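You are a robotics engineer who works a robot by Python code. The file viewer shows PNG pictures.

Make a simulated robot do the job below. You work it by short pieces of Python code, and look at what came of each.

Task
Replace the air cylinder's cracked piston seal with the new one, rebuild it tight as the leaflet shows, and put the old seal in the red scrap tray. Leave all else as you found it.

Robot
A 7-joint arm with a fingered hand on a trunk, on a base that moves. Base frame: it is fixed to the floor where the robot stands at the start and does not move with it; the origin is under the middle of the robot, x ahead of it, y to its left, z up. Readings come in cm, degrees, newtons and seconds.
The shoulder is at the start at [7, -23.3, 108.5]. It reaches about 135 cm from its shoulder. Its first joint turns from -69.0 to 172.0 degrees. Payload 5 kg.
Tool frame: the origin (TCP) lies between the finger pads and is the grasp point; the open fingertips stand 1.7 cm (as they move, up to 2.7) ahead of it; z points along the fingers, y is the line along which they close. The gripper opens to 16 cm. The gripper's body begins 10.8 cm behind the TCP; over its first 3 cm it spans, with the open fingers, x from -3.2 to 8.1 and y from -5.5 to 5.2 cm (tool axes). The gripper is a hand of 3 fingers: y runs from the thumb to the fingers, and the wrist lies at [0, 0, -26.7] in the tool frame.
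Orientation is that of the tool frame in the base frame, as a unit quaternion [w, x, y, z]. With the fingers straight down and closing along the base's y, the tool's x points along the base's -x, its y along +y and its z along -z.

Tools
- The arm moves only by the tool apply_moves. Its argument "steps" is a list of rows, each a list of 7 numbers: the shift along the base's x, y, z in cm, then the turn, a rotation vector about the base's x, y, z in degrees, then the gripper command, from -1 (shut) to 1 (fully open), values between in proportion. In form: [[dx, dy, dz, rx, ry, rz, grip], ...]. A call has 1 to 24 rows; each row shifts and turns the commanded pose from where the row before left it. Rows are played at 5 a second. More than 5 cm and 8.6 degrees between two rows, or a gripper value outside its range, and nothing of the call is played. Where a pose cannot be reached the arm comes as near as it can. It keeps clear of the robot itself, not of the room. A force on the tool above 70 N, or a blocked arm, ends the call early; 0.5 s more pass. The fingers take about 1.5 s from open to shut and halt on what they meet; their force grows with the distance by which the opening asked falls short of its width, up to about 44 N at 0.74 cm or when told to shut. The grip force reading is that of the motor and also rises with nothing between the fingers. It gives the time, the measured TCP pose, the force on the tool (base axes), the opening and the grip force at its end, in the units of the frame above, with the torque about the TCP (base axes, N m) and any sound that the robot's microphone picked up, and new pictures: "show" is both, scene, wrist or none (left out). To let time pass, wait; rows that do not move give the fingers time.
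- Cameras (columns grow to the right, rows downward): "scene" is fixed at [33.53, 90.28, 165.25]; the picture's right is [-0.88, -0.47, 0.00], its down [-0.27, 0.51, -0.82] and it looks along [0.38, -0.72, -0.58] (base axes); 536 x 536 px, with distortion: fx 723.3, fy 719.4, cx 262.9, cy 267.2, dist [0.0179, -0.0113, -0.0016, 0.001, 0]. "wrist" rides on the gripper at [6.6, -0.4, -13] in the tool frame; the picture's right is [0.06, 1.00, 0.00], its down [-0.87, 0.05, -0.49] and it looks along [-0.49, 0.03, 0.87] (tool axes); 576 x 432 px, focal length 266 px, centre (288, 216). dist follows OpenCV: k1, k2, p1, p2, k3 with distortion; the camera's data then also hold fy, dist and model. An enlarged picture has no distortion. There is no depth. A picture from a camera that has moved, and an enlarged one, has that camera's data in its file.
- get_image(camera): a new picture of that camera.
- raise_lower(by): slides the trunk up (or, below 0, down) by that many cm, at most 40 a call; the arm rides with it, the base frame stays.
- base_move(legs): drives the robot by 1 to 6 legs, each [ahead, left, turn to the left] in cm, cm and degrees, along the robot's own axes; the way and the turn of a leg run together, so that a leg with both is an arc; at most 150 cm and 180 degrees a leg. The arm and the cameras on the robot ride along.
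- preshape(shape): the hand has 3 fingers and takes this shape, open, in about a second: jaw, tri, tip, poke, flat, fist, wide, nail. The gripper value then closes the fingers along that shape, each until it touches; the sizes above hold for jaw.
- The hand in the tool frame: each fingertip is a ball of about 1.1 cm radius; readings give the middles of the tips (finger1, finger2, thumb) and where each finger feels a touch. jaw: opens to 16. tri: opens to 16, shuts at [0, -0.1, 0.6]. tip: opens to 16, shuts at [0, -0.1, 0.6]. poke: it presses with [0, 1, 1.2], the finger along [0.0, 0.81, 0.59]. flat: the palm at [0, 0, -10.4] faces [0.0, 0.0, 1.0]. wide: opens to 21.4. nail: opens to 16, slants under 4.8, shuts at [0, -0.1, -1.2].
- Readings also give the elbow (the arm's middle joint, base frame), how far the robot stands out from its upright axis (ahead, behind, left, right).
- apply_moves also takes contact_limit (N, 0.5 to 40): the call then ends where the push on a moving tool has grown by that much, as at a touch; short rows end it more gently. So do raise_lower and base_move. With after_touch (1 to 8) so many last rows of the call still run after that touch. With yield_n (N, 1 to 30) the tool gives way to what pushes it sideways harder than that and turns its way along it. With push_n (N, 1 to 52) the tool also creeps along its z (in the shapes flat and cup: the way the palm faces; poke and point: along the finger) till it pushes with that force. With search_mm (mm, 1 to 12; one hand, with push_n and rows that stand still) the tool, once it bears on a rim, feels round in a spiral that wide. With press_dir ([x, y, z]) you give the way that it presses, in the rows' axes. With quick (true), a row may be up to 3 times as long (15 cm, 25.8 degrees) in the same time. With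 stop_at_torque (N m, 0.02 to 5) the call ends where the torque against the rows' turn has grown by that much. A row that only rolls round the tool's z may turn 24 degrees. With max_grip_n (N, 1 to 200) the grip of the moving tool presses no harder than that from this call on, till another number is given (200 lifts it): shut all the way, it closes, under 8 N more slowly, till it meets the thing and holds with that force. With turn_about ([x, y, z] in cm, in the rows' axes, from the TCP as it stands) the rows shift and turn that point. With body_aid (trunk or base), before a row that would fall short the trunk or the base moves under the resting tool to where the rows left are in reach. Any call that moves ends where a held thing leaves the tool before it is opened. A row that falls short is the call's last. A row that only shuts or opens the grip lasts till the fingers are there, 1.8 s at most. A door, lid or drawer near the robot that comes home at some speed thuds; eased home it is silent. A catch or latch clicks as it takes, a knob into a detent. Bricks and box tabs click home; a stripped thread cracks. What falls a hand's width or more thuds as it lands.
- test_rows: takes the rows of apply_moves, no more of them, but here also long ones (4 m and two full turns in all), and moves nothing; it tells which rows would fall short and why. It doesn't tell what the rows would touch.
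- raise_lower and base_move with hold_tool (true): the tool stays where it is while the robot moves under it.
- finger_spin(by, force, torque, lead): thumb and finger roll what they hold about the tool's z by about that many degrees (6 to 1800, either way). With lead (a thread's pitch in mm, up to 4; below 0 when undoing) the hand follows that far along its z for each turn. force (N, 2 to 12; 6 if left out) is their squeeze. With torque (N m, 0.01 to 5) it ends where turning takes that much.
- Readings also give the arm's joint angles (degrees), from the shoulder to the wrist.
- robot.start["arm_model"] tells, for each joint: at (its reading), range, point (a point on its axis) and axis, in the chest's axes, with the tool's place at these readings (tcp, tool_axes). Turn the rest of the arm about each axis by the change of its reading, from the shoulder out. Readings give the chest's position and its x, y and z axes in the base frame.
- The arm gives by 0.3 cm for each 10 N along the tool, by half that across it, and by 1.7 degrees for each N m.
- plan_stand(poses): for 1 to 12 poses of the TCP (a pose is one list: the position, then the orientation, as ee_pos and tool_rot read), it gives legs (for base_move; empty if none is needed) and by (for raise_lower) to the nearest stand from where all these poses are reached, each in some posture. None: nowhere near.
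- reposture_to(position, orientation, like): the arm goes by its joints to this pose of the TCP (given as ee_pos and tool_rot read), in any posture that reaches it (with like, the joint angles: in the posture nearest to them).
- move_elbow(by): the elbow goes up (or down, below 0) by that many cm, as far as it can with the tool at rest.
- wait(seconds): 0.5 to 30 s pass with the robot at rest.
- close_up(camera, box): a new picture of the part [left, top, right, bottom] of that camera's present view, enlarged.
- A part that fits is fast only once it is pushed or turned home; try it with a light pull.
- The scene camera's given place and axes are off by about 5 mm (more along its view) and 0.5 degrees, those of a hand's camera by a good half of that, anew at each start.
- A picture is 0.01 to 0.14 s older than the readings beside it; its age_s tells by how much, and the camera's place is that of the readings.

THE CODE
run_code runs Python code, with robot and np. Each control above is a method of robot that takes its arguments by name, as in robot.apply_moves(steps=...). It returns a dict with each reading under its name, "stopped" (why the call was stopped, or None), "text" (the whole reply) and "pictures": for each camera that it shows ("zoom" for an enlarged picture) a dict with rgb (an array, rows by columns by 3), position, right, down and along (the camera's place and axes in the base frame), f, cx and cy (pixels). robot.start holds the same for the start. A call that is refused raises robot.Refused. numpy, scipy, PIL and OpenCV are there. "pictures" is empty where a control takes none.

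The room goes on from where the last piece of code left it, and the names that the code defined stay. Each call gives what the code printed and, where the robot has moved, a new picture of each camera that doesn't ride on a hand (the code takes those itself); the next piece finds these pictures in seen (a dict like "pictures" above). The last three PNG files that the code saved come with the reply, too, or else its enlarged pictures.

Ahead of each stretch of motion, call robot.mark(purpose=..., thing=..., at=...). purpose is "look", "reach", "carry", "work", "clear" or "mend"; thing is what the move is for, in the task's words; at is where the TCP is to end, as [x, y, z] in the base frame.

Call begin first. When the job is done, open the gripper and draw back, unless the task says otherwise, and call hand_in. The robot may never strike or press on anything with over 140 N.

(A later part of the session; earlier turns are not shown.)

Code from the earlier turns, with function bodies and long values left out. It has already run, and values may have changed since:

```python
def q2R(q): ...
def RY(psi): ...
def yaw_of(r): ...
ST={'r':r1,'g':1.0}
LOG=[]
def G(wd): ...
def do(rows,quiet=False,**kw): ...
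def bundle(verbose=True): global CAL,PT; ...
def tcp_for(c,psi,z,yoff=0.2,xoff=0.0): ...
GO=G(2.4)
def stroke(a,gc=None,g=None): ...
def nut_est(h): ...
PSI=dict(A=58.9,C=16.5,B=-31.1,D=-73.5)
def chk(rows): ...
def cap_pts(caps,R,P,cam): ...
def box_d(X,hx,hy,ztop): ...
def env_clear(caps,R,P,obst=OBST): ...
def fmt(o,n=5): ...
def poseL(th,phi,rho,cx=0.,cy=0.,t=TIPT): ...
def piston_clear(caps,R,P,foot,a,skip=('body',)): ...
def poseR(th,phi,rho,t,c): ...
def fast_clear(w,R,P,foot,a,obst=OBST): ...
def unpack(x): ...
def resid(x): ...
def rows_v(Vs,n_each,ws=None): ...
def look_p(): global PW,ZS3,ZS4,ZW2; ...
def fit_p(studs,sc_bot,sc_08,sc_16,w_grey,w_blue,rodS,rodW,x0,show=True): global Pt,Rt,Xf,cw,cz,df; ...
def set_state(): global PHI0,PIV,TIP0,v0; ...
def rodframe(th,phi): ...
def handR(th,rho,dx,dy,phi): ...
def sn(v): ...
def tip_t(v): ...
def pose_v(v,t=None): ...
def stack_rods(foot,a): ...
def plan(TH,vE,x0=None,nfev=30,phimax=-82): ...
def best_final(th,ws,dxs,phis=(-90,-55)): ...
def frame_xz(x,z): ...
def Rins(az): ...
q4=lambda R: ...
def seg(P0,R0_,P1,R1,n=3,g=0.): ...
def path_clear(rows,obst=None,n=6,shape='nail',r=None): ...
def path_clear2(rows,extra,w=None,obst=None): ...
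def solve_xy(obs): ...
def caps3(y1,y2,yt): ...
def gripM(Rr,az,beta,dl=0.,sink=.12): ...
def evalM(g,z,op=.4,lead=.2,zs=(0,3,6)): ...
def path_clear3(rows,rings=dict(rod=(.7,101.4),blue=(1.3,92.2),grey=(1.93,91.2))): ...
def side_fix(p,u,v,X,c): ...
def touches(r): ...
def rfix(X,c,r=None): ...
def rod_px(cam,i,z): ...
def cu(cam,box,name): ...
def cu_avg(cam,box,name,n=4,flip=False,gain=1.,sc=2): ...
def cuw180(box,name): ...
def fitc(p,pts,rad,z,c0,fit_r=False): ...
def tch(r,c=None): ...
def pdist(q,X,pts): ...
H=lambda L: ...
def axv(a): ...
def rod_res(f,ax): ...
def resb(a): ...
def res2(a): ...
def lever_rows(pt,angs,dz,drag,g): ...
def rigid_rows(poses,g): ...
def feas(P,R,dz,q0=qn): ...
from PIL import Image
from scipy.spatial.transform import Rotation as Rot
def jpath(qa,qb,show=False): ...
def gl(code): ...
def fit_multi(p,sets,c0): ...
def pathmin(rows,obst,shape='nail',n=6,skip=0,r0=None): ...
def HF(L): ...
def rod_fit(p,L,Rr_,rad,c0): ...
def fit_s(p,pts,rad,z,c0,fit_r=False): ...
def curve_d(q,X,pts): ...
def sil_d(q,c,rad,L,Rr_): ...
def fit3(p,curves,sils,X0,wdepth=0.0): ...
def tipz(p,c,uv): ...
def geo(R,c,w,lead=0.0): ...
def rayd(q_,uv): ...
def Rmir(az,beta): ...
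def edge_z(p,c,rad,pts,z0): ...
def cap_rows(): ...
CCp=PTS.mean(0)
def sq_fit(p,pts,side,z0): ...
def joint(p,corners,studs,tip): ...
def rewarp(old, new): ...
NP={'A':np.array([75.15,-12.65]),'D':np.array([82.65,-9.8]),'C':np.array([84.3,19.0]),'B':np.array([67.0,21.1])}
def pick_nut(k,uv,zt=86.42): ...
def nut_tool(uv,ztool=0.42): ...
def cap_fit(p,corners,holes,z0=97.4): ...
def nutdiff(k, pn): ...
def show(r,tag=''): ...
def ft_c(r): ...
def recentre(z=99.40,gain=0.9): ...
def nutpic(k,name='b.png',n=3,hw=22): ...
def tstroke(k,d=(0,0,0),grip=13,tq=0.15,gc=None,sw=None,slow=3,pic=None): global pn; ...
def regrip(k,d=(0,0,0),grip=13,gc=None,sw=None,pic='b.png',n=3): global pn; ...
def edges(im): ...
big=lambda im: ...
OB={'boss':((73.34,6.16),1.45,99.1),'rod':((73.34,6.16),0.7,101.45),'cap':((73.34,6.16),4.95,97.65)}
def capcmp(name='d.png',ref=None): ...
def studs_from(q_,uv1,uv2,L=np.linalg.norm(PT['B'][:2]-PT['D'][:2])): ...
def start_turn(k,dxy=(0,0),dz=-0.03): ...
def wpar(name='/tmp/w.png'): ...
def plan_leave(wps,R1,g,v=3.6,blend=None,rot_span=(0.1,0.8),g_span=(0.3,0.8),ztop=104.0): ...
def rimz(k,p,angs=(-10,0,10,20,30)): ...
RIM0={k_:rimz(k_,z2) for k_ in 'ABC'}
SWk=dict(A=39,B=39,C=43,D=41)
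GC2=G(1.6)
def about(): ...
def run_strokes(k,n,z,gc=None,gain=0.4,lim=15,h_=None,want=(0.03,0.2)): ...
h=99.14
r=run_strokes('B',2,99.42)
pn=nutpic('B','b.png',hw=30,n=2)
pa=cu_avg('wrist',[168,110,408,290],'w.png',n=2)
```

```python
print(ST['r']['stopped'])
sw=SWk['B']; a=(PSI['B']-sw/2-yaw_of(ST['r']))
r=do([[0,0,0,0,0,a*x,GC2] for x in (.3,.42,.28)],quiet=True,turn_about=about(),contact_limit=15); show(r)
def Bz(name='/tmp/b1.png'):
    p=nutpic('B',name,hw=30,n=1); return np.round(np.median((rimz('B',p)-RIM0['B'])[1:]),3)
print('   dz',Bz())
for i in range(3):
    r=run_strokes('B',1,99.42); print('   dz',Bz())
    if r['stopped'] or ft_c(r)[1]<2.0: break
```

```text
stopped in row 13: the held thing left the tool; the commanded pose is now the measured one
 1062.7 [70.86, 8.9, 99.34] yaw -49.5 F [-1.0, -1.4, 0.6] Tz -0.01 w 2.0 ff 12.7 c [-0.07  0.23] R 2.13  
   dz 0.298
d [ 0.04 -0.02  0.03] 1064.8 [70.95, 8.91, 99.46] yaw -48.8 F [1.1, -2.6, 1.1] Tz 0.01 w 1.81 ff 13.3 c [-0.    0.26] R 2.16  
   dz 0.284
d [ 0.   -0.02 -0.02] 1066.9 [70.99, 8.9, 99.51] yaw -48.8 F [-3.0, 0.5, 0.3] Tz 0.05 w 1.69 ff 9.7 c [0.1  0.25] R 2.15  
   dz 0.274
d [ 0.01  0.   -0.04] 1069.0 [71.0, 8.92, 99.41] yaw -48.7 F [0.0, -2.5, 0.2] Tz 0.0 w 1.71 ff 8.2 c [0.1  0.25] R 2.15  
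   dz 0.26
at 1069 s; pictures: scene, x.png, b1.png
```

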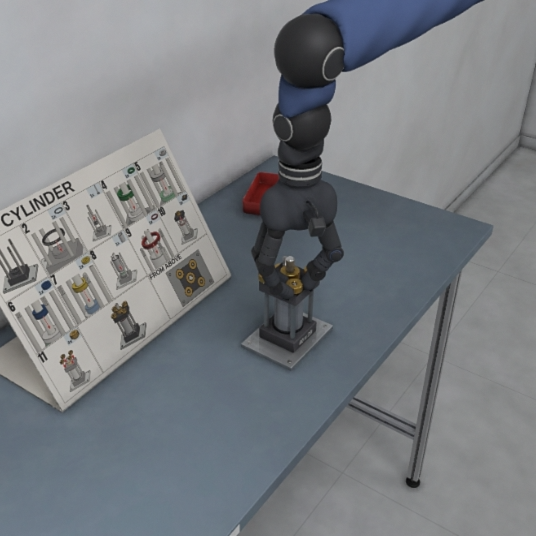

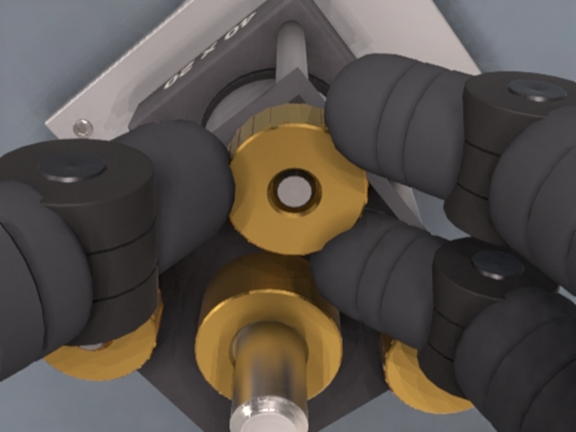

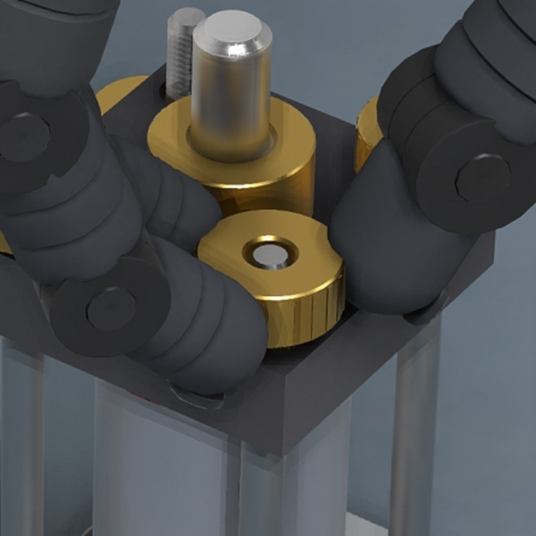

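```python
last=0.26
for i in range(17):
    h=98.82+last
    r=run_strokes('B',1,99.40,gain=0.3,want=(0.05,0.2)); dz=Bz(); print('   dz',dz)
    bad=r['stopped'] or ft_c(r)[1]<1.98 or dz>last-0.003 or abs(r['torque'][2])>0.15; last=dz
    if bad or dz<0.05: break
```

```text
d [ 0.   -0.01 -0.  ] 1071.0 [70.86, 9.13, 99.37] yaw -48.8 F [-1.7, -2.2, 0.3] Tz 0.05 w 1.88 ff 12.3 c [-0.09  0.23] R 2.13  
   dz 0.249
d [ 0.02 -0.06  0.01] 1073.1 [70.98, 8.95, 99.35] yaw -48.9 F [-2.5, 1.8, 0.1] Tz 0.04 w 1.81 ff 11.9 c [-0.02  0.19] R 2.09  
   dz 0.236
d [ 0.01 -0.02  0.02] 1075.2 [71.07, 8.94, 99.37] yaw -48.7 F [-2.0, -1.7, -0.2] Tz 0.03 w 1.64 ff 8.4 c [-0.01  0.23] R 2.00  
   dz 0.222
d [-0.   -0.03  0.01] 1077.3 [71.06, 8.89, 99.32] yaw -49.0 F [-3.5, 0.4, 0.2] Tz 0.01 w 1.78 ff 12.4 c [0.03 0.23] R 2.12  
   dz 0.211
d [ 0.01 -0.02  0.03] 1079.4 [71.05, 8.72, 99.39] yaw -48.8 F [-2.1, 0.2, 1.7] Tz 0.01 w 1.71 ff 10.3 c [0.12 0.24] R 2.05  
   dz 0.199
d [-0.01  0.03  0.  ] 1081.5 [71.03, 8.75, 99.39] yaw -48.9 F [-2.8, 0.7, -0.4] Tz 0.04 w 1.8 ff 12.1 c [0.   0.23] R 2.17  
   dz 0.186
d [ 0.01 -0.    0.  ] 1083.6 [71.05, 8.71, 99.39] yaw -48.7 F [-1.5, -0.3, -0.3] Tz 0.05 w 2.01 ff 12.4 c [0.08 0.34] R 2.15  
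   dz 0.176
d [-0.01  0.02  0.  ] 1085.7 [71.04, 8.77, 99.36] yaw -48.8 F [-4.1, 0.0, 0.1] Tz 0.03 w 1.92 ff 12.8 c [0.08 0.28] R 2.20  
   dz 0.165
d [0.01 0.01 0.02] 1088.2 [71.04, 8.77, 99.42] yaw -48.9 F [-0.6, -2.0, 0.2] Tz 0.02 w 1.86 ff 13.3 c [0.08 0.28] R 2.20  
   dz 0.153
d [ 0.    0.   -0.01] 1090.3 [71.02, 8.77, 99.41] yaw -48.7 F [0.1, -0.9, 0.1] Tz -0.03 w 1.99 ff 8.4 c [0.08 0.28] R 2.20  
   dz 0.139
d [ 0.01  0.01 -0.  ] 1092.4 [70.98, 8.81, 99.31] yaw -48.6 F [0.7, -2.7, 0.3] Tz 0.04 w 1.89 ff 12.9 c [0.08 0.28] R 2.20  
   dz 0.126
d [ 0.01 -0.    0.04] 1094.5 [71.12, 8.93, 99.61] yaw -48.8 F [-2.5, -0.6, -0.1] Tz -0.01 w 1.98 ff 10.4 c [0.06 0.22] R 2.13  
   dz 0.115
d [-0.01 -0.01 -0.08] 1096.6 [70.98, 8.84, 99.4] yaw -48.9 F [-0.1, -2.6, -0.4] Tz 0.01 w 1.82 ff 13.5 c [0.17 0.21] R 2.05  
   dz 0.104
d [-0.  0.  0.] 1098.6 [70.98, 8.88, 99.39] yaw -49.0 F [-3.3, 0.1, -1.0] Tz 0.03 w 1.86 ff 13.1 c [0.02 0.31] R 2.15  
   dz 0.092
d [ 0.01 -0.    0.  ] 1100.7 [70.96, 8.88, 99.38] yaw -48.8 F [-2.7, 0.2, 0.7] Tz 0.01 w 1.8 ff 12.8 c [0.03 0.29] R 2.13  
   dz 0.079
d [ 0.01 -0.    0.01] 1102.7 [70.86, 8.8, 99.39] yaw -48.7 F [-3.2, 1.2, 0.1] Tz -0.01 w 1.95 ff 12.7 c [-0.04  0.29] R 2.14  
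   dz 0.067
d [ 0.04 -0.02  0.  ] 1104.8 [71.03, 8.81, 99.37] yaw -48.8 F [-2.9, -2.9, 1.2] Tz 0.05 w 1.84 ff 13.2 c [0.1  0.27] R 2.05  
   dz 0.055
at 1105 s; pictures: scene, x.png, b1.png
```

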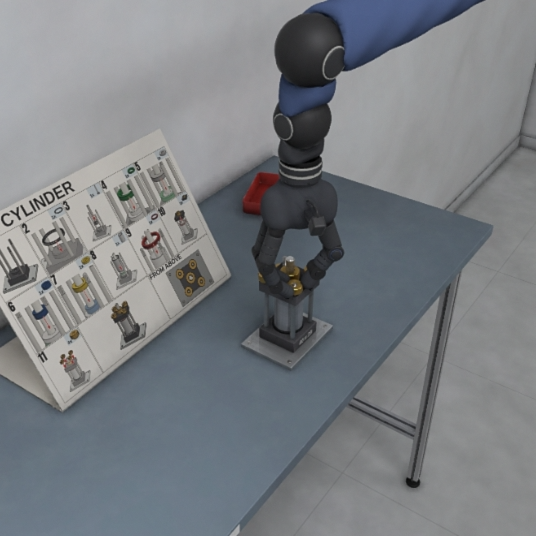

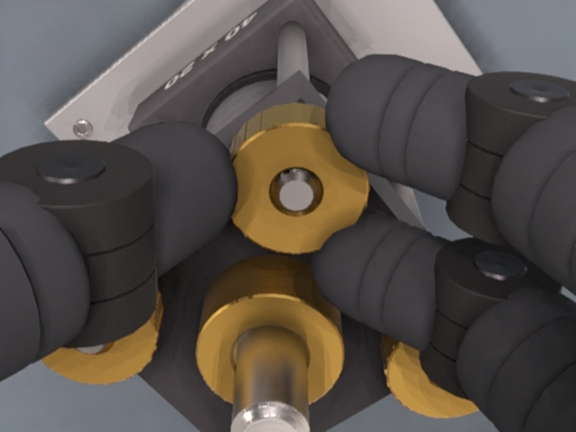

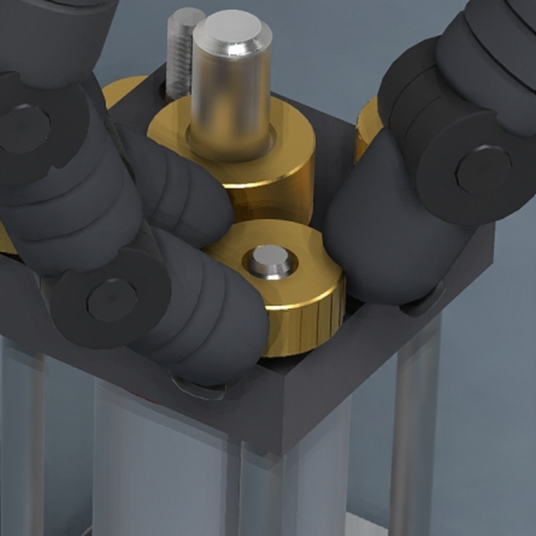

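```python
for i in range(5):
    h=98.82+last
    r=run_strokes('B',1,99.38,gain=0.3,want=(0.05,0.2)); dz=Bz(); print('   dz',dz)
    bad=r['stopped'] or ft_c(r)[1]<1.95 or dz>last-0.003 or abs(r['torque'][2])>0.09; last=dz
    if bad or dz<0.003: break
pc=capcmp()
```

```text
d [0.   0.01 0.  ] 1106.9 [70.92, 8.86, 99.46] yaw -48.5 F [-1.6, 1.7, 1.3] Tz 0.03 w 1.75 ff 10.2 c [0.08 0.29] R 2.07  
   dz 0.043
d [ 0.02  0.01 -0.03] 1109.0 [70.85, 8.81, 99.42] yaw -49.2 F [-1.9, -2.4, 1.1] Tz 0.03 w 1.84 ff 13.0 c [0.2  0.25] R 2.15  
   dz 0.03
d [ 0.01  0.01 -0.02] 1111.1 [70.81, 8.82, 99.43] yaw -48.8 F [-2.3, -2.5, -0.3] Tz -0.01 w 1.85 ff 13.3 c [0.19 0.3 ] R 2.11  
   dz 0.02
d [ 0.02  0.02 -0.02] 1113.1 [70.88, 8.86, 99.38] yaw -48.8 F [-1.8, -2.4, 1.0] Tz 0.03 w 1.78 ff 11.5 c [0.18 0.25] R 2.13  
   dz 0.009
d [0.   0.01 0.  ] 1115.2 [70.85, 8.84, 99.43] yaw -48.7 F [-2.0, -0.3, -1.1] Tz 0.02 w 1.81 ff 13.0 c [0.18 0.25] R 2.13  
   dz -0.001
at 1115 s; pictures: scene, b1.png, b0.png, d.png
```

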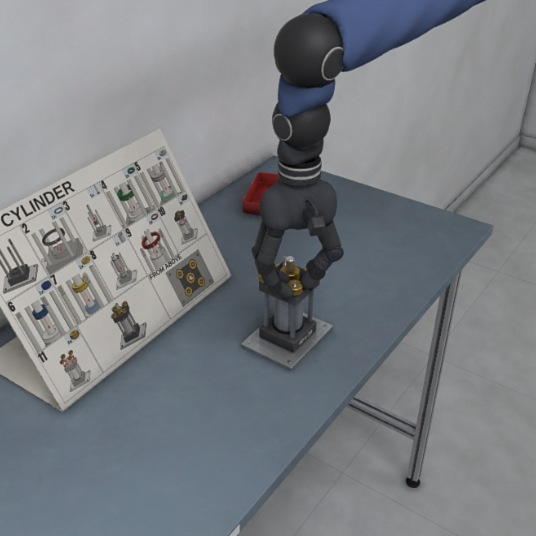

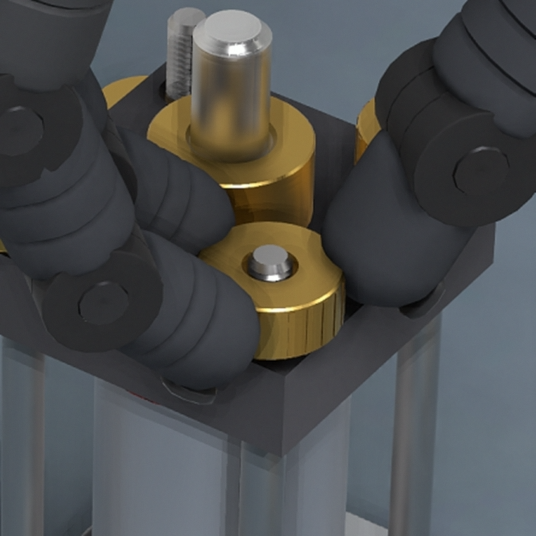

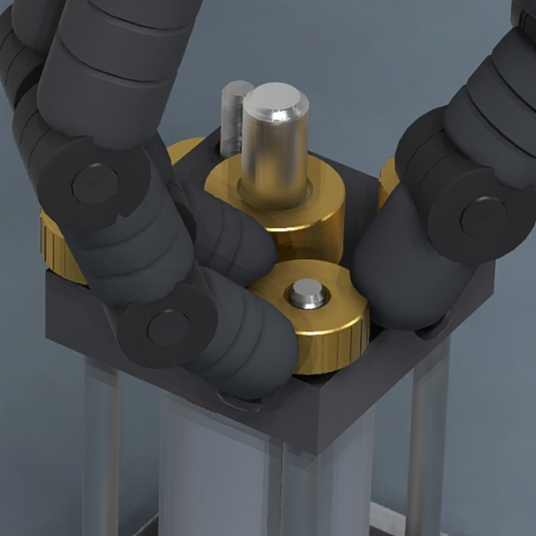

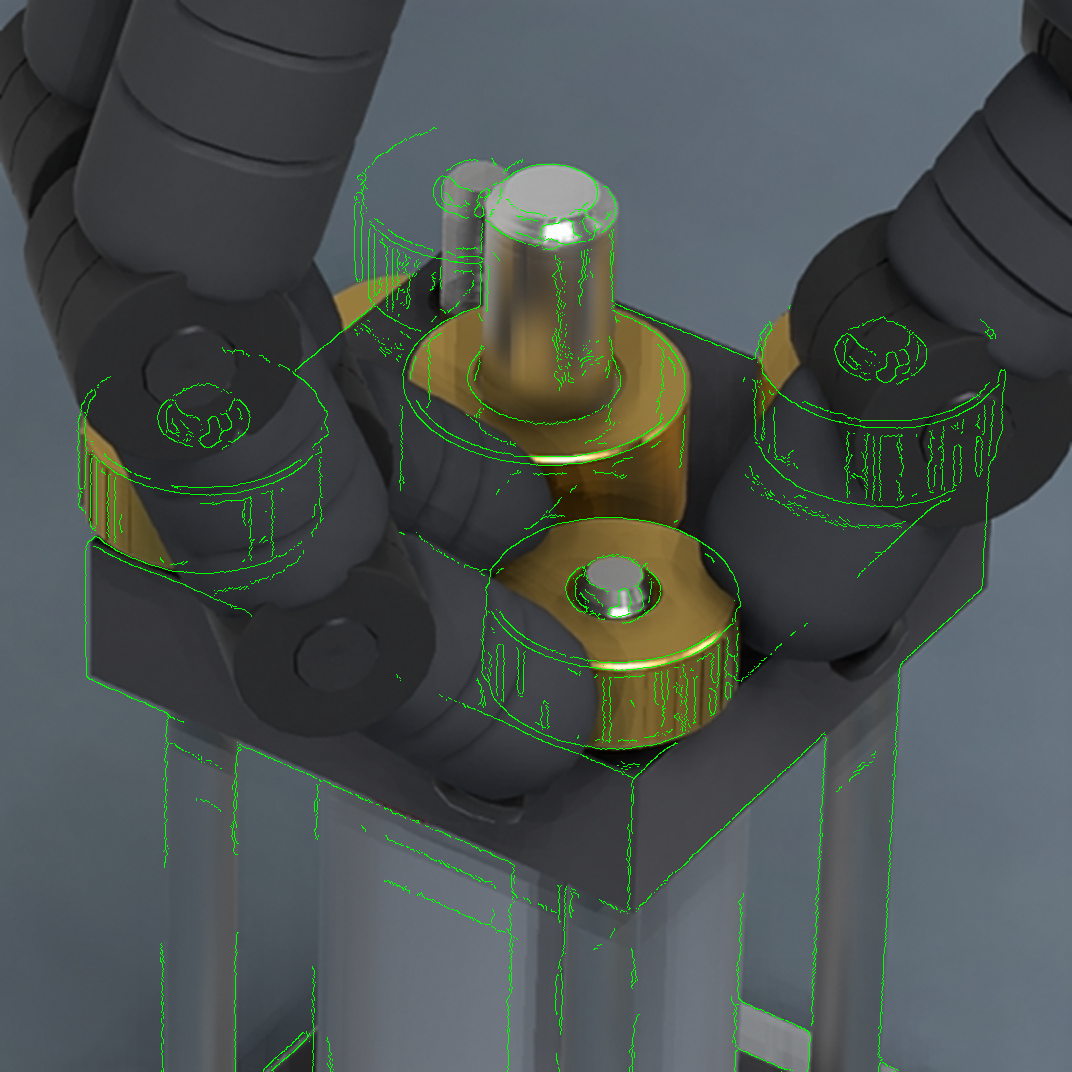

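```python
def regrip2(k,z=99.37,gc=None,grip=14,gain=0.3,want=(0.05,0.2)):
    gc=GC2 if gc is None else gc; sw=SWk[k]; r=ST['r']; d=np.zeros(3)
    e,al=nut_est(98.82); es=list(al)+[ft_c(r)[0]]
    err=np.clip(np.mean(es,0)-np.array(want),-.2,.2)*gain; d=q2R(r['tool_rot']).apply([*err,0])
    d[2]=float(np.clip(0.4*(z-r['ee_pos'][2]),-0.08,0.08))
    a=(PSI[k]+sw/2-yaw_of(r)+180)%360-180
    f=[.3,.42,.28] if a>30 else ([.5,.5] if a>14 else [1])
    rows=[[0,0,0,0,0,-0.5,GO]]+[[*(d*x),0,0,(a+1.0)*x,GO] for x in f]+[[0,0,0,0,0,-0.5,gc]]
    r=do(rows,quiet=True,turn_about=about(),contact_limit=15,max_grip_n=grip); show(r,'grip'); return r
def nip(k,deg,tq,gc=None,step=6.5):
    gc=GC2 if gc is None else gc; n=max(1,int(round(deg/step)))
    r=do([[0,0,0,0,0,-deg/n,gc]]*n,quiet=True,turn_about=about(),stop_at_torque=tq); show(r,'turn'); return r
regrip2('B')
for i in range(2):
    r=nip('B',19.5,max(0.05,0.2-max(0,ST['r']['torque'][2]))); print('   dz',Bz())
    if r['stopped'] or r['torque'][2]>0.18: break
```

```text
grip 1116.7 [71.2, 8.79, 99.26] yaw -9.8 F [-1.2, -0.3, 0.8] Tz 0.0 w 2.08 ff 9.5 c [0.12 0.29] R 2.15  
turn 1117.8 [71.18, 8.77, 99.42] yaw -29.3 F [-2.2, -2.8, 1.2] Tz 0.04 w 1.88 ff 12.1 c [0.18 0.21] R 2.16  
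   dz 0.157
turn 1119.4 [71.08, 8.82, 100.03] yaw -48.4 F [0.1, 2.2, 3.1] Tz -0.01 w 1.56 ff 6.2 c [0.11 0.37] R 1.86 stopped in row 3: the torque grew by the amou 
   dz -0.013
at 1119 s; pictures: scene, x.png, b1.png
```

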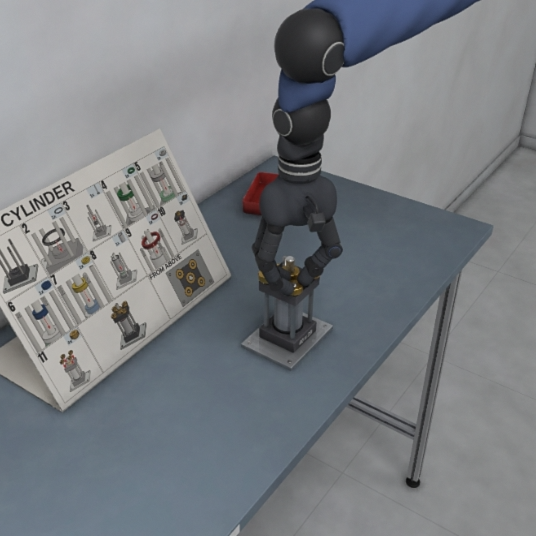

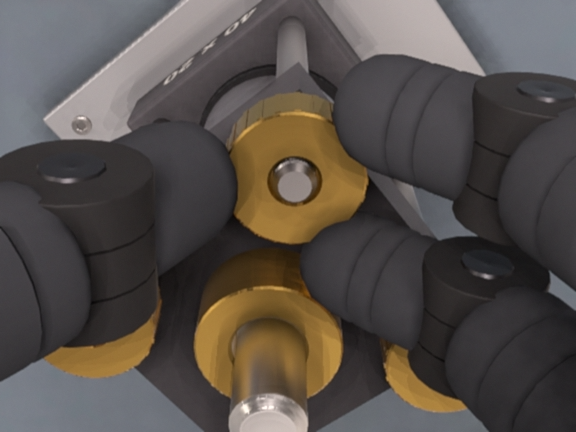

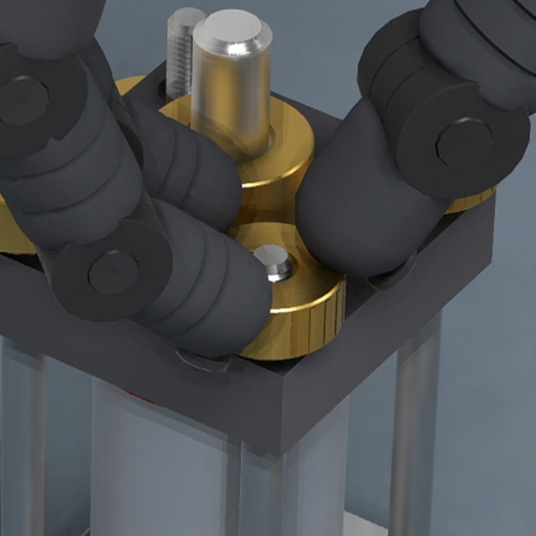

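```python
robot.mark(purpose="mend",thing="nut",at=[71.05,8.85,99.33])
r=ST['r']; dz_=99.33-r['ee_pos'][2]
r=do([[0,0,0,0,0,0,GO],[0,0,0,0,0,8,GO],[0,0.02,dz_*0.4,0,0,12,GO],[0,0.02,dz_*0.4,0,0,8,GO],[0,0,dz_*0.2,0,0,3,GO]],quiet=True,turn_about=about(),contact_limit=6); show(r)
pa=cu_avg('wrist',[168,110,408,290],'w.png',n=2); pa['r']=ST['r']
pn=nutpic('B','b.png',hw=30); print(np.round(rimz('B',pn)-RIM0['B'],3))
pc=capcmp()
```

```text
Traceback (most recent call last):
  File "code434", line 3, in <module>
    r=do([[0,0,0,0,0,0,GO],[0,0,0,0,0,8,GO],[0,0.02,dz_*0.4,0,0,12,GO],[0,0.02,dz_*0.4,0,0,8,GO],[0,0,dz_*0.2,0,0,3,GO]],quiet=True,turn_about=about(),contact_limit=6); show(r)
  File "code13", line 14, in do
    r=robot.apply_moves(steps=rows,**kw);ST['r']=r;ST['g']=rows[-1][6];LOG.append(r)
Refused: row 3 steps farther than a row can; nothing moved
at 1119 s; pictures: scene
```

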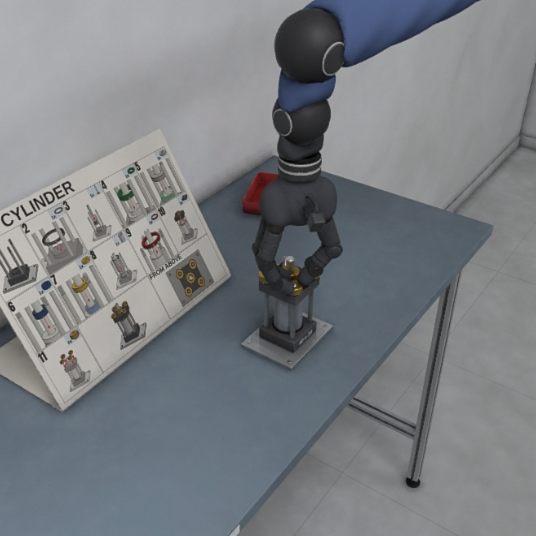

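```python
r=do([[0,0,0,0,0,0,GO],[0,0,0,0,0,8,GO],[0,0.02,dz_*0.4,0,0,8.4,GO],[0,0.02,dz_*0.4,0,0,8.4,GO],[0,0,dz_*0.2,0,0,6,GO]],quiet=True,turn_about=about(),contact_limit=6); show(r)
pa=cu_avg('wrist',[168,110,408,290],'w.png',n=2); pa['r']=ST['r']
pn=nutpic('B','b.png',hw=30); print(np.round(rimz('B',pn)-RIM0['B'],3))
pc=capcmp()
```

```text
1120.4 [70.95, 8.68, 99.8] yaw -48.4 F [0.1, 0.2, -0.2] Tz -0.01 w 2.36 ff 0.1 c [0.08 0.16] R 2.56 stopped in row 1: the force on the tool chang 
[-0.018 -0.01  -0.012 -0.012 -0.014]
at 1120 s; pictures: scene, b.png, b0.png, d.png
```

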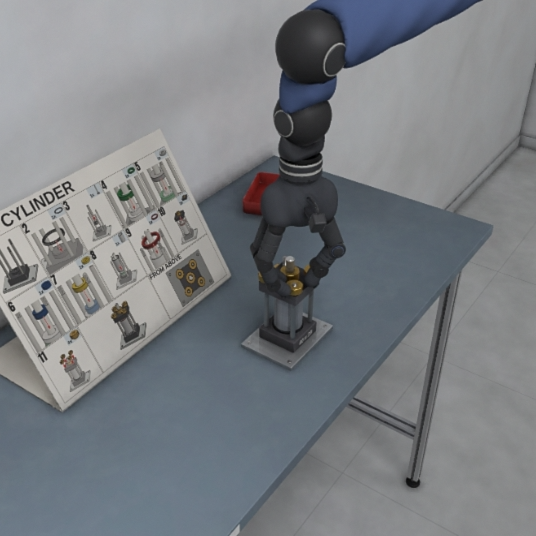

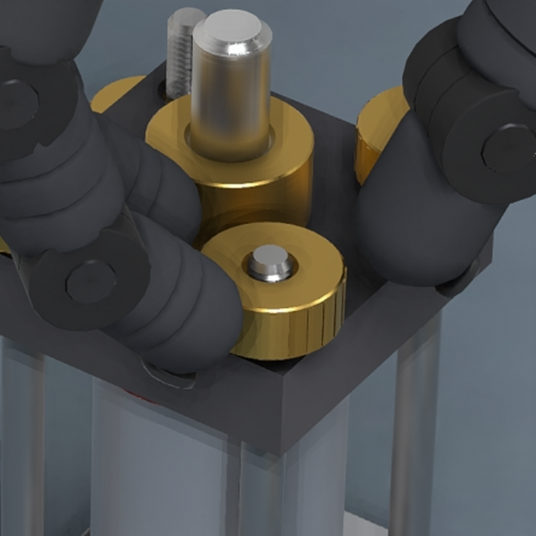

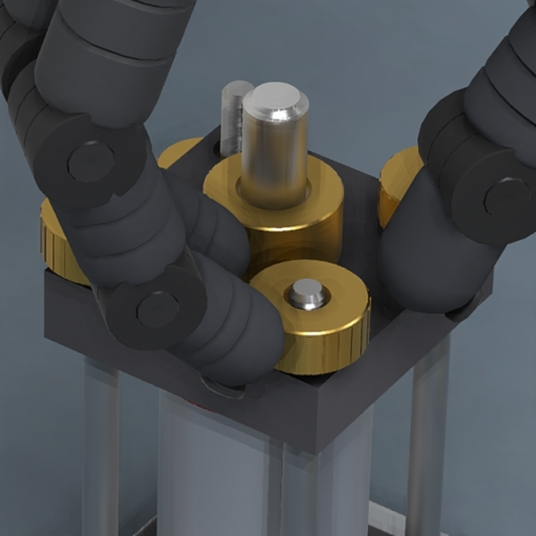

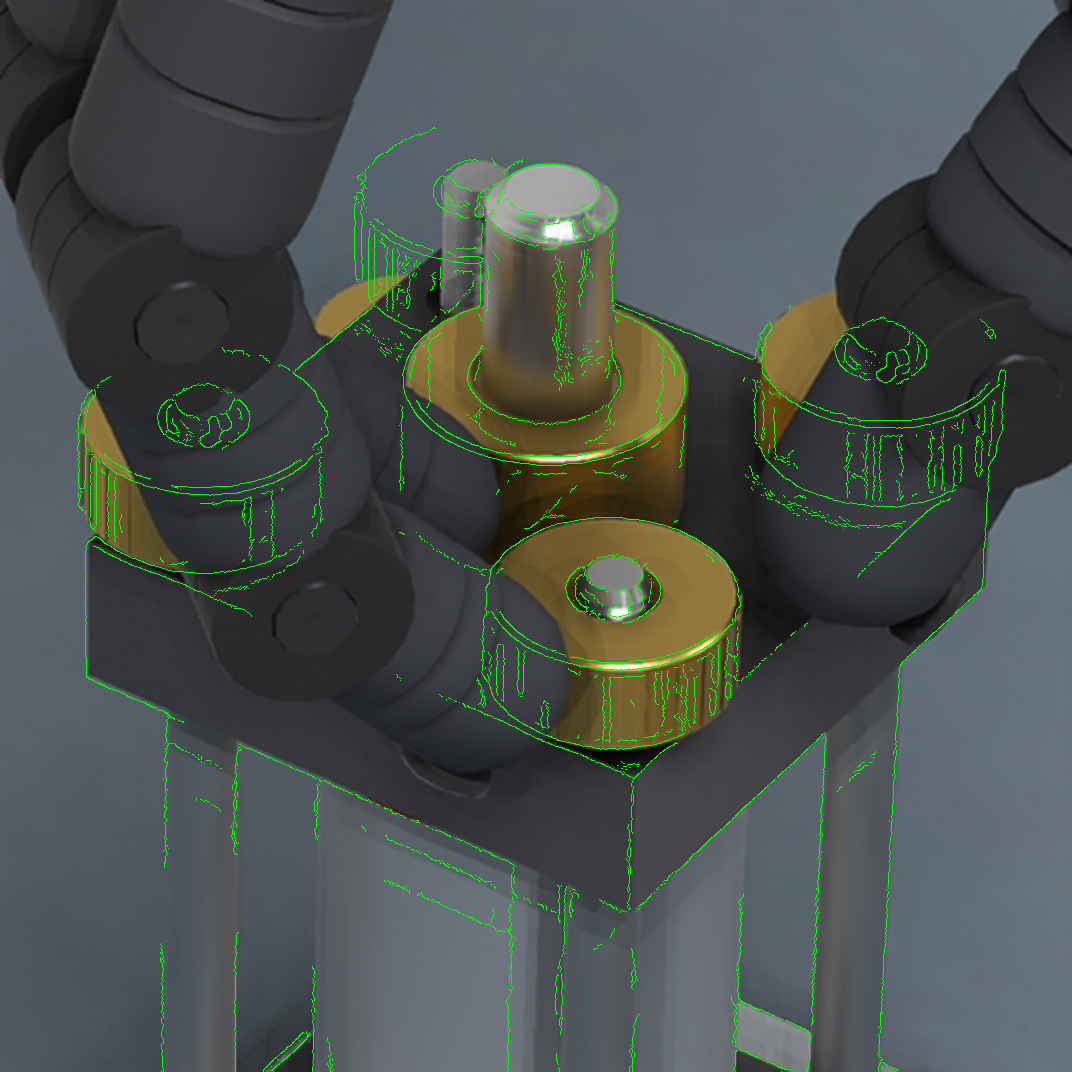

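```python
dz_=99.33-ST['r']['ee_pos'][2]
r=do([[0,0.04,dz_*0.15,0,0,7,GO],[0,0.04,dz_*0.35,0,0,8.4,GO],[0,0.02,dz_*0.35,0,0,8.4,GO],[0,0,dz_*0.15,0,0,8.4,GO],[0,0,0,0,0,4,GO]],quiet=True,turn_about=about(),contact_limit=6); show(r)
if not r['stopped']:
    robot.mark(purpose="work",thing="nut",at=[71.1,8.85,99.33])
    r=do([[0,0,0,0,0,0,GC2]],quiet=True,max_grip_n=13); show(r); print(r['fingertips'],r.get('touch'))
    pa=cu_avg('wrist',[228,120,348,210],'w.png',n=2); pa['r']=ST['r']
```

```text
1121.8 [71.29, 8.8, 99.41] yaw -12.5 F [-0.2, 1.4, 0.8] Tz 0.0 w 2.36 ff 0.1 c [0.08 0.21] R 2.52  
 1122.7 [71.15, 8.81, 99.41] yaw -12.6 F [-0.4, 0.0, -0.3] Tz -0.02 w 1.89 ff 9.0 c [0.12 0.35] R 2.13  
[[1.58, 1.9, 0.64], [-1.48, 1.76, 0.58], [0.03, -1.78, 0.38]] [[0.95, 1.33, 0.55], [-0.98, 1.2, 0.58], [-0.14, -0.97, 0.33]]
at 1123 s; pictures: scene, w.png
```

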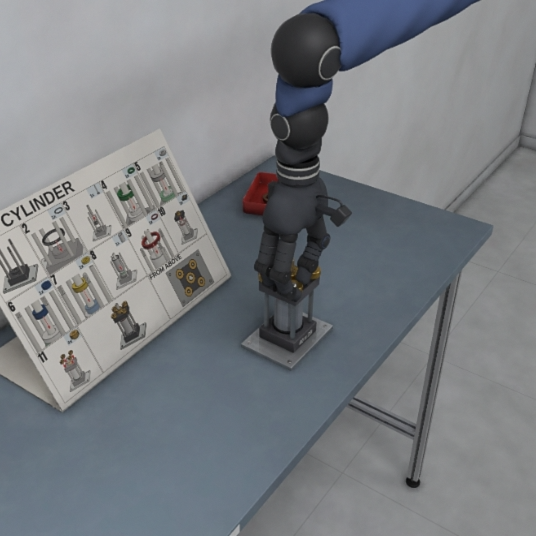

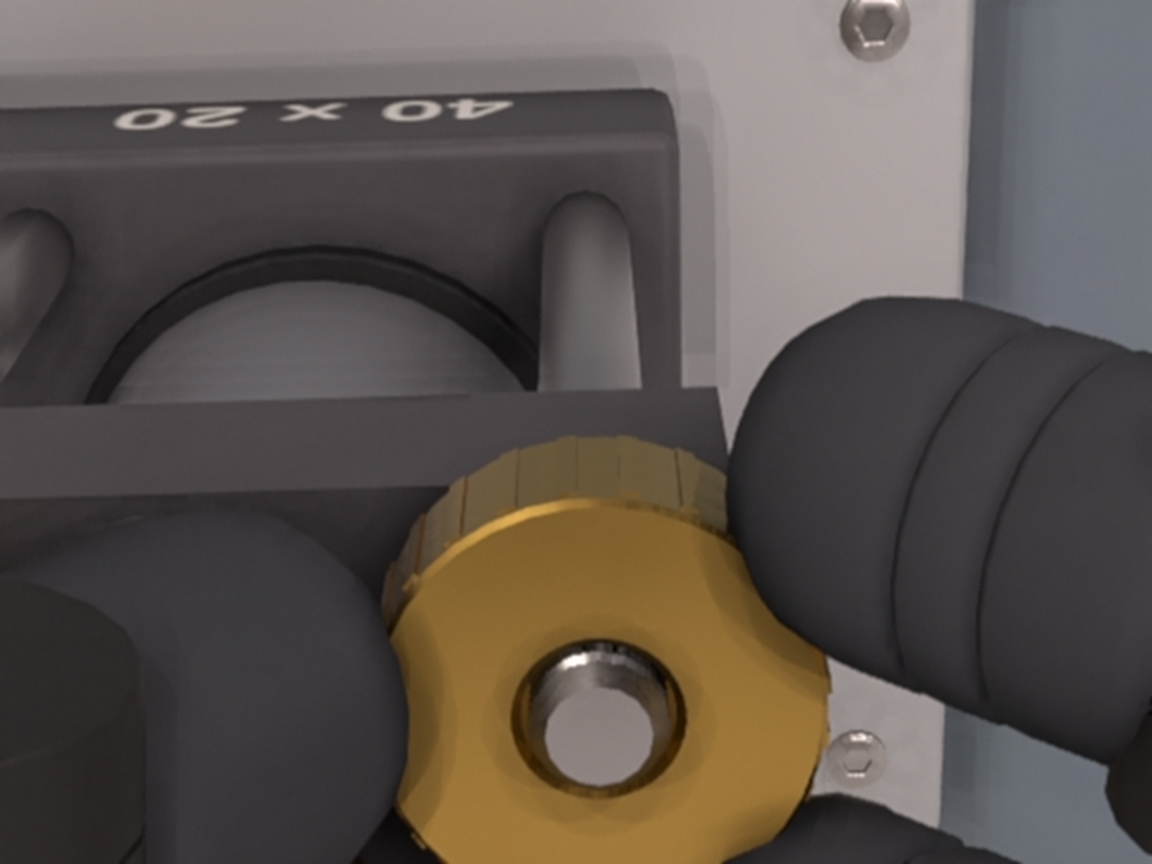

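```python
def knurl(p):
    # angular phase of the knurl in the wrist picture is judged by eye from these strips
    return p['rgb'][200:300,170:430]
def nip(k,deg,tq,gc=None,step=5,lim=10):
    gc=GC2 if gc is None else gc; n=max(1,int(round(deg/step)))
    r=do([[0,0,0,0,0,-deg/n,gc]]*n,quiet=True,turn_about=about(),stop_at_torque=tq,contact_limit=lim); show(r,'turn'); return r
Wp=[knurl(pa)]
for i in range(3):
    r=nip('B',10,max(0.06,0.22-max(0,ST['r']['torque'][2])))
    pa=cu_avg('wrist',[228,120,348,210],'/tmp/w.png',n=2); Wp.append(knurl(pa))
    if r['stopped'] or r['torque'][2]>0.18: break
I=np.vstack(Wp); Image.fromarray(I).resize((I.shape[1]*3,I.shape[0]*3),Image.LANCZOS).save('c.png')
pn=nutpic('B','b.png',hw=30); print(np.round(rimz('B',pn)-RIM0['B'],3))
```

```text
turn 1123.5 [71.14, 8.76, 99.5] yaw -22.4 F [0.3, -0.7, -0.4] Tz 0.07 w 1.96 ff 9.4 c [0.1  0.36] R 2.14  
turn 1124.4 [71.11, 8.75, 99.46] yaw -32.2 F [-2.0, 0.0, 0.0] Tz 0.05 w 1.94 ff 10.7 c [0.1  0.36] R 2.14  
turn 1125.3 [71.06, 8.74, 99.57] yaw -42.2 F [-0.5, -0.4, 0.4] Tz 0.06 w 1.69 ff 8.1 c [0.17 0.33] R 2.11  
[ 0.422 -0.008 -0.02  -0.02  -0.02 ]
at 1125 s; pictures: scene, w.png, c.png, b.png
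```

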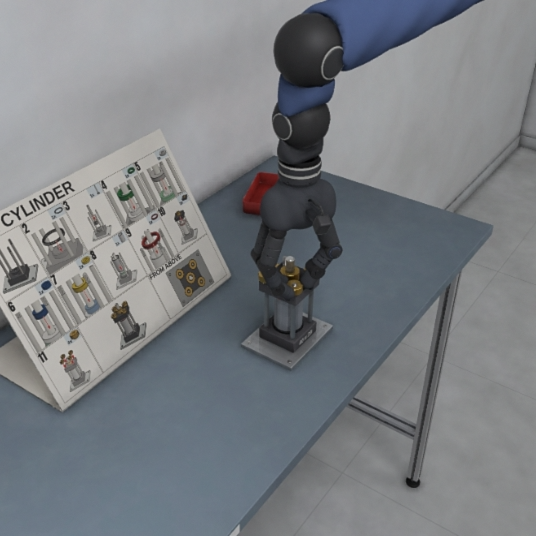

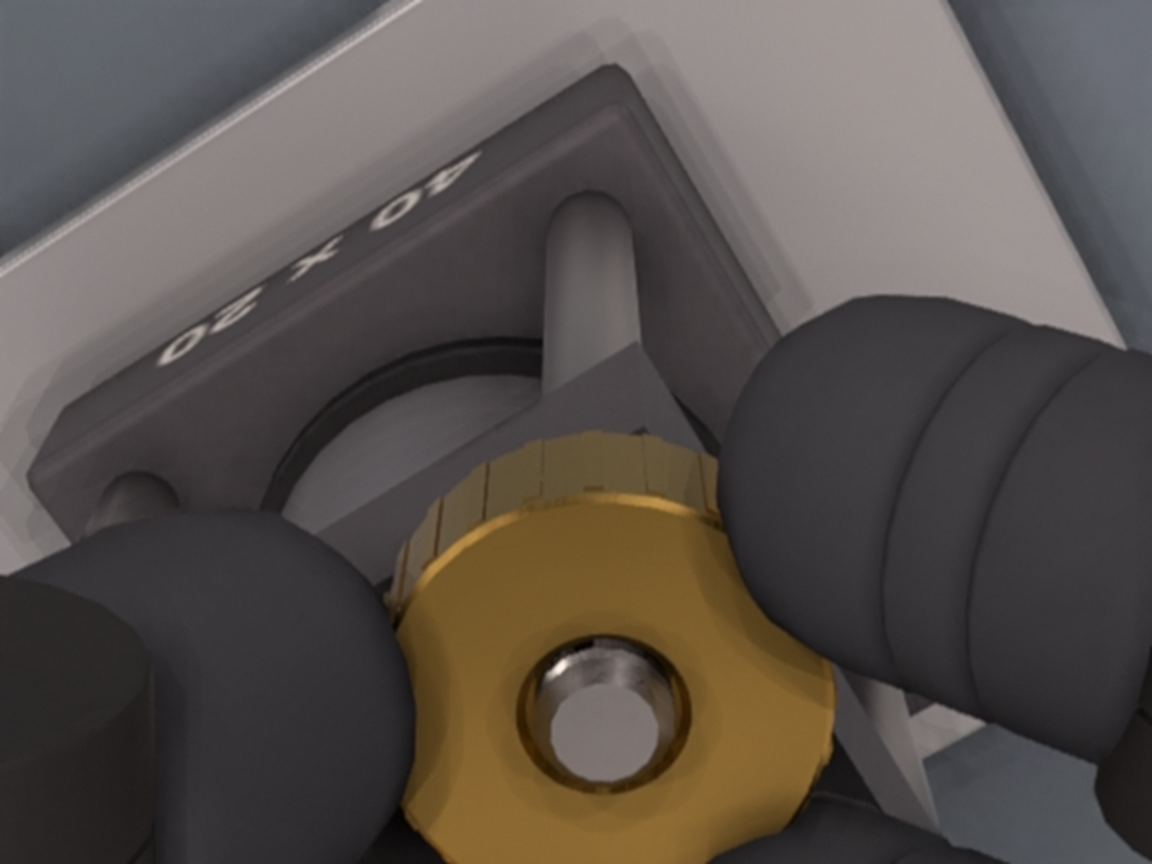

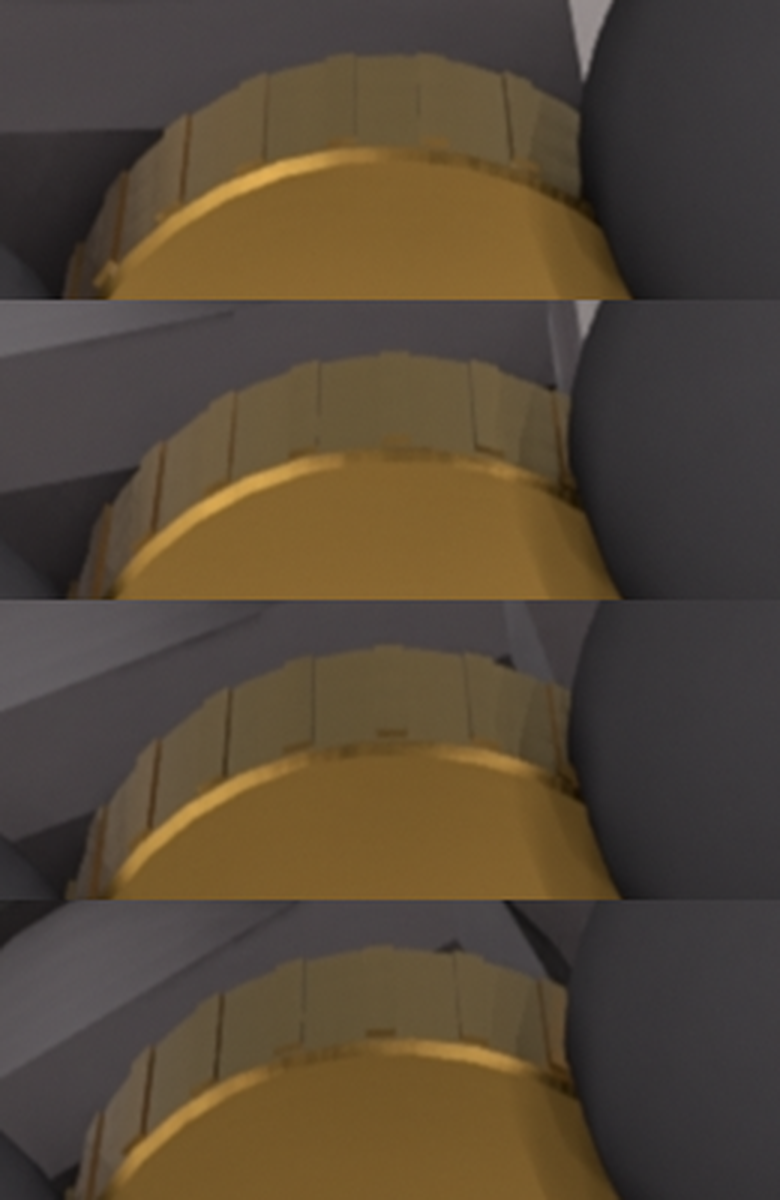

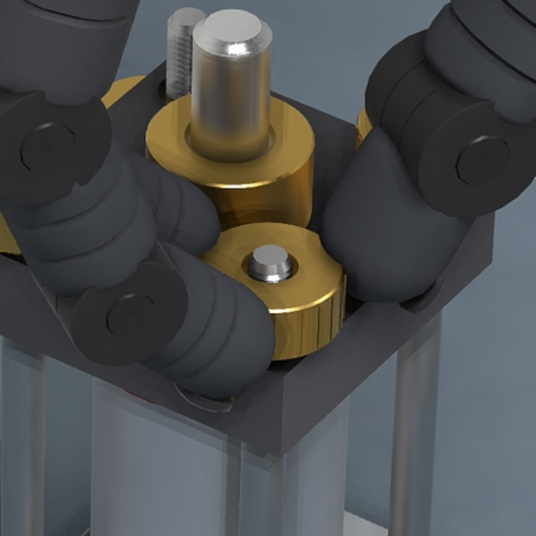

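```python
OB['nutB']=(tuple(PT['B'][:2]),1.32,98.83)
k='D'; psi0=PSI[k]+SWk[k]/2-0.5
tgt=tcp_for(NP[k],psi0,88.8,yoff=0.15); print(tgt,psi0)
rows=plan_leave([[79.5,-4.5,104.4],[tgt[0],tgt[1],96],tgt],RY(psi0),G(3.2),blend=[1.4,4,4],ztop=104.8)
print(len(rows),chk(rows)); print(pathmin(rows,OB,shape='tip',skip=3))
# camera clearance to the cylinder along the way
P=np.array(ST['r']['ee_pos'],float);R_=q2R(ST['r']['tool_rot'])
for row in rows:
    P=P+row[:3];R_=Rot.from_rotvec(row[3:6],degrees=True)*R_;c_=P+R_.apply([7.5,-0.4,-13]); print(np.round(P,1),np.round(c_,1),round(np.linalg.norm(c_[:2]-CCp),1))
# stroke clearances at D
for ps in (-52,-56,-60,-70,-80,-88,-92,-95):
    rr=dict(ee_pos=list(tcp_for(PT['D'][:2],ps,99.38,yoff=0.22)),tool_rot=list(np.roll(RY(ps).as_quat(),1)))
    print(ps,pathmin([[0,0,0,0,0,0,GO]],{k_:OB[k_] for k_ in ('boss','rod','nutA','nutC')},shape='tip',n=4,r0=rr))
for ps in (-9.8,-30,-48.8,-52.6):
    rr=dict(ee_pos=list(tcp_for(PT['B'][:2],ps,99.38,yoff=0.22)),tool_rot=list(np.roll(RY(ps).as_quat(),1)))
    print('B',ps,pathmin([[0,0,0,0,0,0,GO]],{k_:OB[k_] for k_ in ('boss','rod','nutA','nutC')},shape='tip',n=4,r0=rr),'| shut',pathmin([[0,0,0,0,0,0,G(1.8)]],{k_:OB[k_] for k_ in ('boss','rod','nutA','nutC')},shape='tip',n=3,r0=rr))
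```

```text
[82.52942147 -9.88922342 88.8       ] -53.5
16 True
rod=1.55@6(f1n) nutB=1.69@3(f1n) nutC=1.83@3(f2n) boss=1.98@3(f2n) nutA=1.99@3(tn) table=2.01@15(f1n)
[71.1  8.7 99.6] [ 65.4  13.4 112.7] 10.8
[ 71.1   8.7 100.1] [ 65.4  13.4 113.2] 10.8
[ 71.1   8.7 101.4] [ 65.4  13.4 114.5] 10.8
[ 71.1   8.7 102.8] [ 65.4  13.4 115.9] 10.8
[ 71.4   8.2 104.6] [ 65.7  12.8 117.7] 10.1
[ 72.8   6.  104.7] [ 67.2  10.8 117.8] 7.7
[ 74.4   3.5 104.6] [ 68.9   8.4 117.7] 4.9
[ 76.2   0.7 104.6] [ 70.8   5.7 117.6] 2.6
[ 78.1  -2.3 104.4] [ 72.8   3.  117.4] 3.2
[ 79.8  -5.  103. ] [ 74.6   0.4 116. ] 5.9
[ 80.9  -7.  100.4] [ 75.9  -1.5 113.5] 8.1
[81.8 -8.7 97.7] [ 77.   -3.  110.7] 9.8
[82.4 -9.6 94.9] [ 77.6  -3.8 107.9] 10.9
[82.5 -9.9 92.3] [ 77.7  -4.1 105.3] 11.2
[82.5 -9.9 90.2] [ 77.7  -4.1 103.2] 11.2
[82.5 -9.9 88.8] [ 77.7  -4.1 101.8] 11.2
-52 nutC=0.31@0(f1d) boss=0.54@0(f1d) C=1.07@0(f1d) D=1.10@0(td)
-56 nutC=0.41@0(f1d) boss=0.71@0(f1d) D=1.10@0(td) C=1.21@0(f1d)
-60 nutC=0.54@0(f1d) boss=0.89@0(f1d) nutA=1.07@0(td) D=1.10@0(td)
-70 nutA=0.66@0(td) nutC=0.87@0(f1d) D=1.10@0(td) boss=1.28@0(td)
-80 nutA=0.33@0(td) boss=0.85@0(td) D=1.10@0(td) A=1.10@0(td)
-88 nutA=0.16@0(td) boss=0.49@0(td) A=0.90@0(td) D=1.10@0(td)
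-92 nutA=0.11@0(td) boss=0.31@0(td) A=0.84@0(td) rod=0.99@0(tK)
-95 nutA=0.09@0(td) boss=0.18@0(td) rod=0.80@0(tK) A=0.81@0(td)
B -9.8 nutA=0.11@0(td) boss=0.13@0(td) rod=0.74@0(tK) A=0.83@0(td) | shut boss=0.14@0(td) nutA=0.39@0(td) rod=0.61@0(tK)
B -30 nutA=0.49@0(td) nutC=1.03@0(f2d) boss=1.03@0(td) B=1.10@0(td) | shut nutA=0.71@0(td) B=0.80@0(td) boss=0.95@0(td)
B -48.8 nutC=0.40@0(f2d) boss=0.75@0(f2d) B=1.10@0(td) C=1.21@0(f2d) | shut nutC=0.51@0(f2d) boss=0.54@0(f2d) B=0.80@0(td)
B -52.6 nutC=0.30@0(f2d) boss=0.58@0(f2d) C=1.07@0(f2d) B=1.10@0(td) | shut boss=0.39@0(f2d) nutC=0.44@0(f2d) B=0.80@0(td)
at 1125 s; pictures: scene
```

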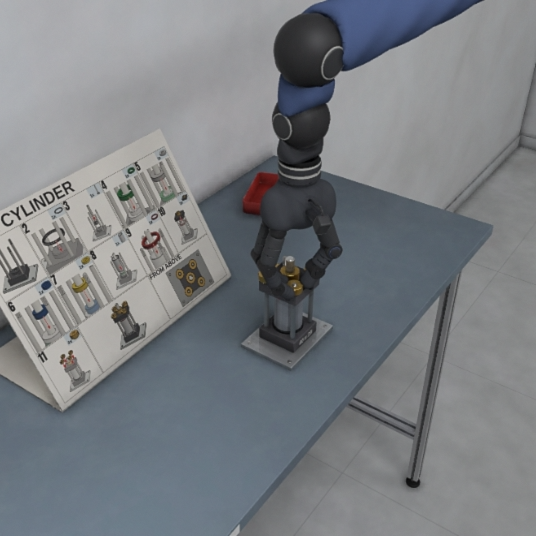

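```python
PSI['D']=-72.0; SWk['D']=39; psi0=-52.8
tgt=tcp_for(NP[k],psi0,88.8,yoff=0.15)
rows=plan_leave([[79.5,-4.5,104.4],[tgt[0],tgt[1],96],tgt],RY(psi0),G(3.2),blend=[1.4,4,4],ztop=104.8)
robot.mark(purpose="clear",thing="nut",at=[71.1,8.8,101.3])
r=do(rows[:2],quiet=True)
robot.mark(purpose="reach",thing="nut",at=[round(x,1) for x in tgt])
r=do(rows[2:])
pa=cu_avg('wrist',[228,120,348,210],'w.png',n=2); pa['r']=ST['r']
pc=capcmp()
for k_ in 'ABC': print(k_,np.round(rimz(k_,pc)-RIM0[k_],3))
```

```text
time=1129.9 ee_pos=[82.67, -9.72, 88.54] force=[-0.5, 0.9, -0.7] torque=[0.02, 0.0, 0.0] gripper_width=3.24 finger_force=0.1 fingertips=[[1.5, 2.57, 0.59], [-1.47, 2.58, 0.57], [0.0, -2.84, 0.48]] yaw=-53.0 tilt= [0.2, 0.1] q= [112.0, 68.0, -128.0, 103.0, -70.0, 3.0, 94.0] STOP= None {"joints allow a turn about the tool's z of": [80.0, -260.0]}
A [-0.02  -0.018 -0.02  -0.018 -0.022]
B [-0.036 -0.028 -0.028 -0.034 -0.036]
C [-0.008 -0.006 -0.002 -0.002 -0.008]
at 1130 s; pictures: scene, w.png, b0.png, d.png
```

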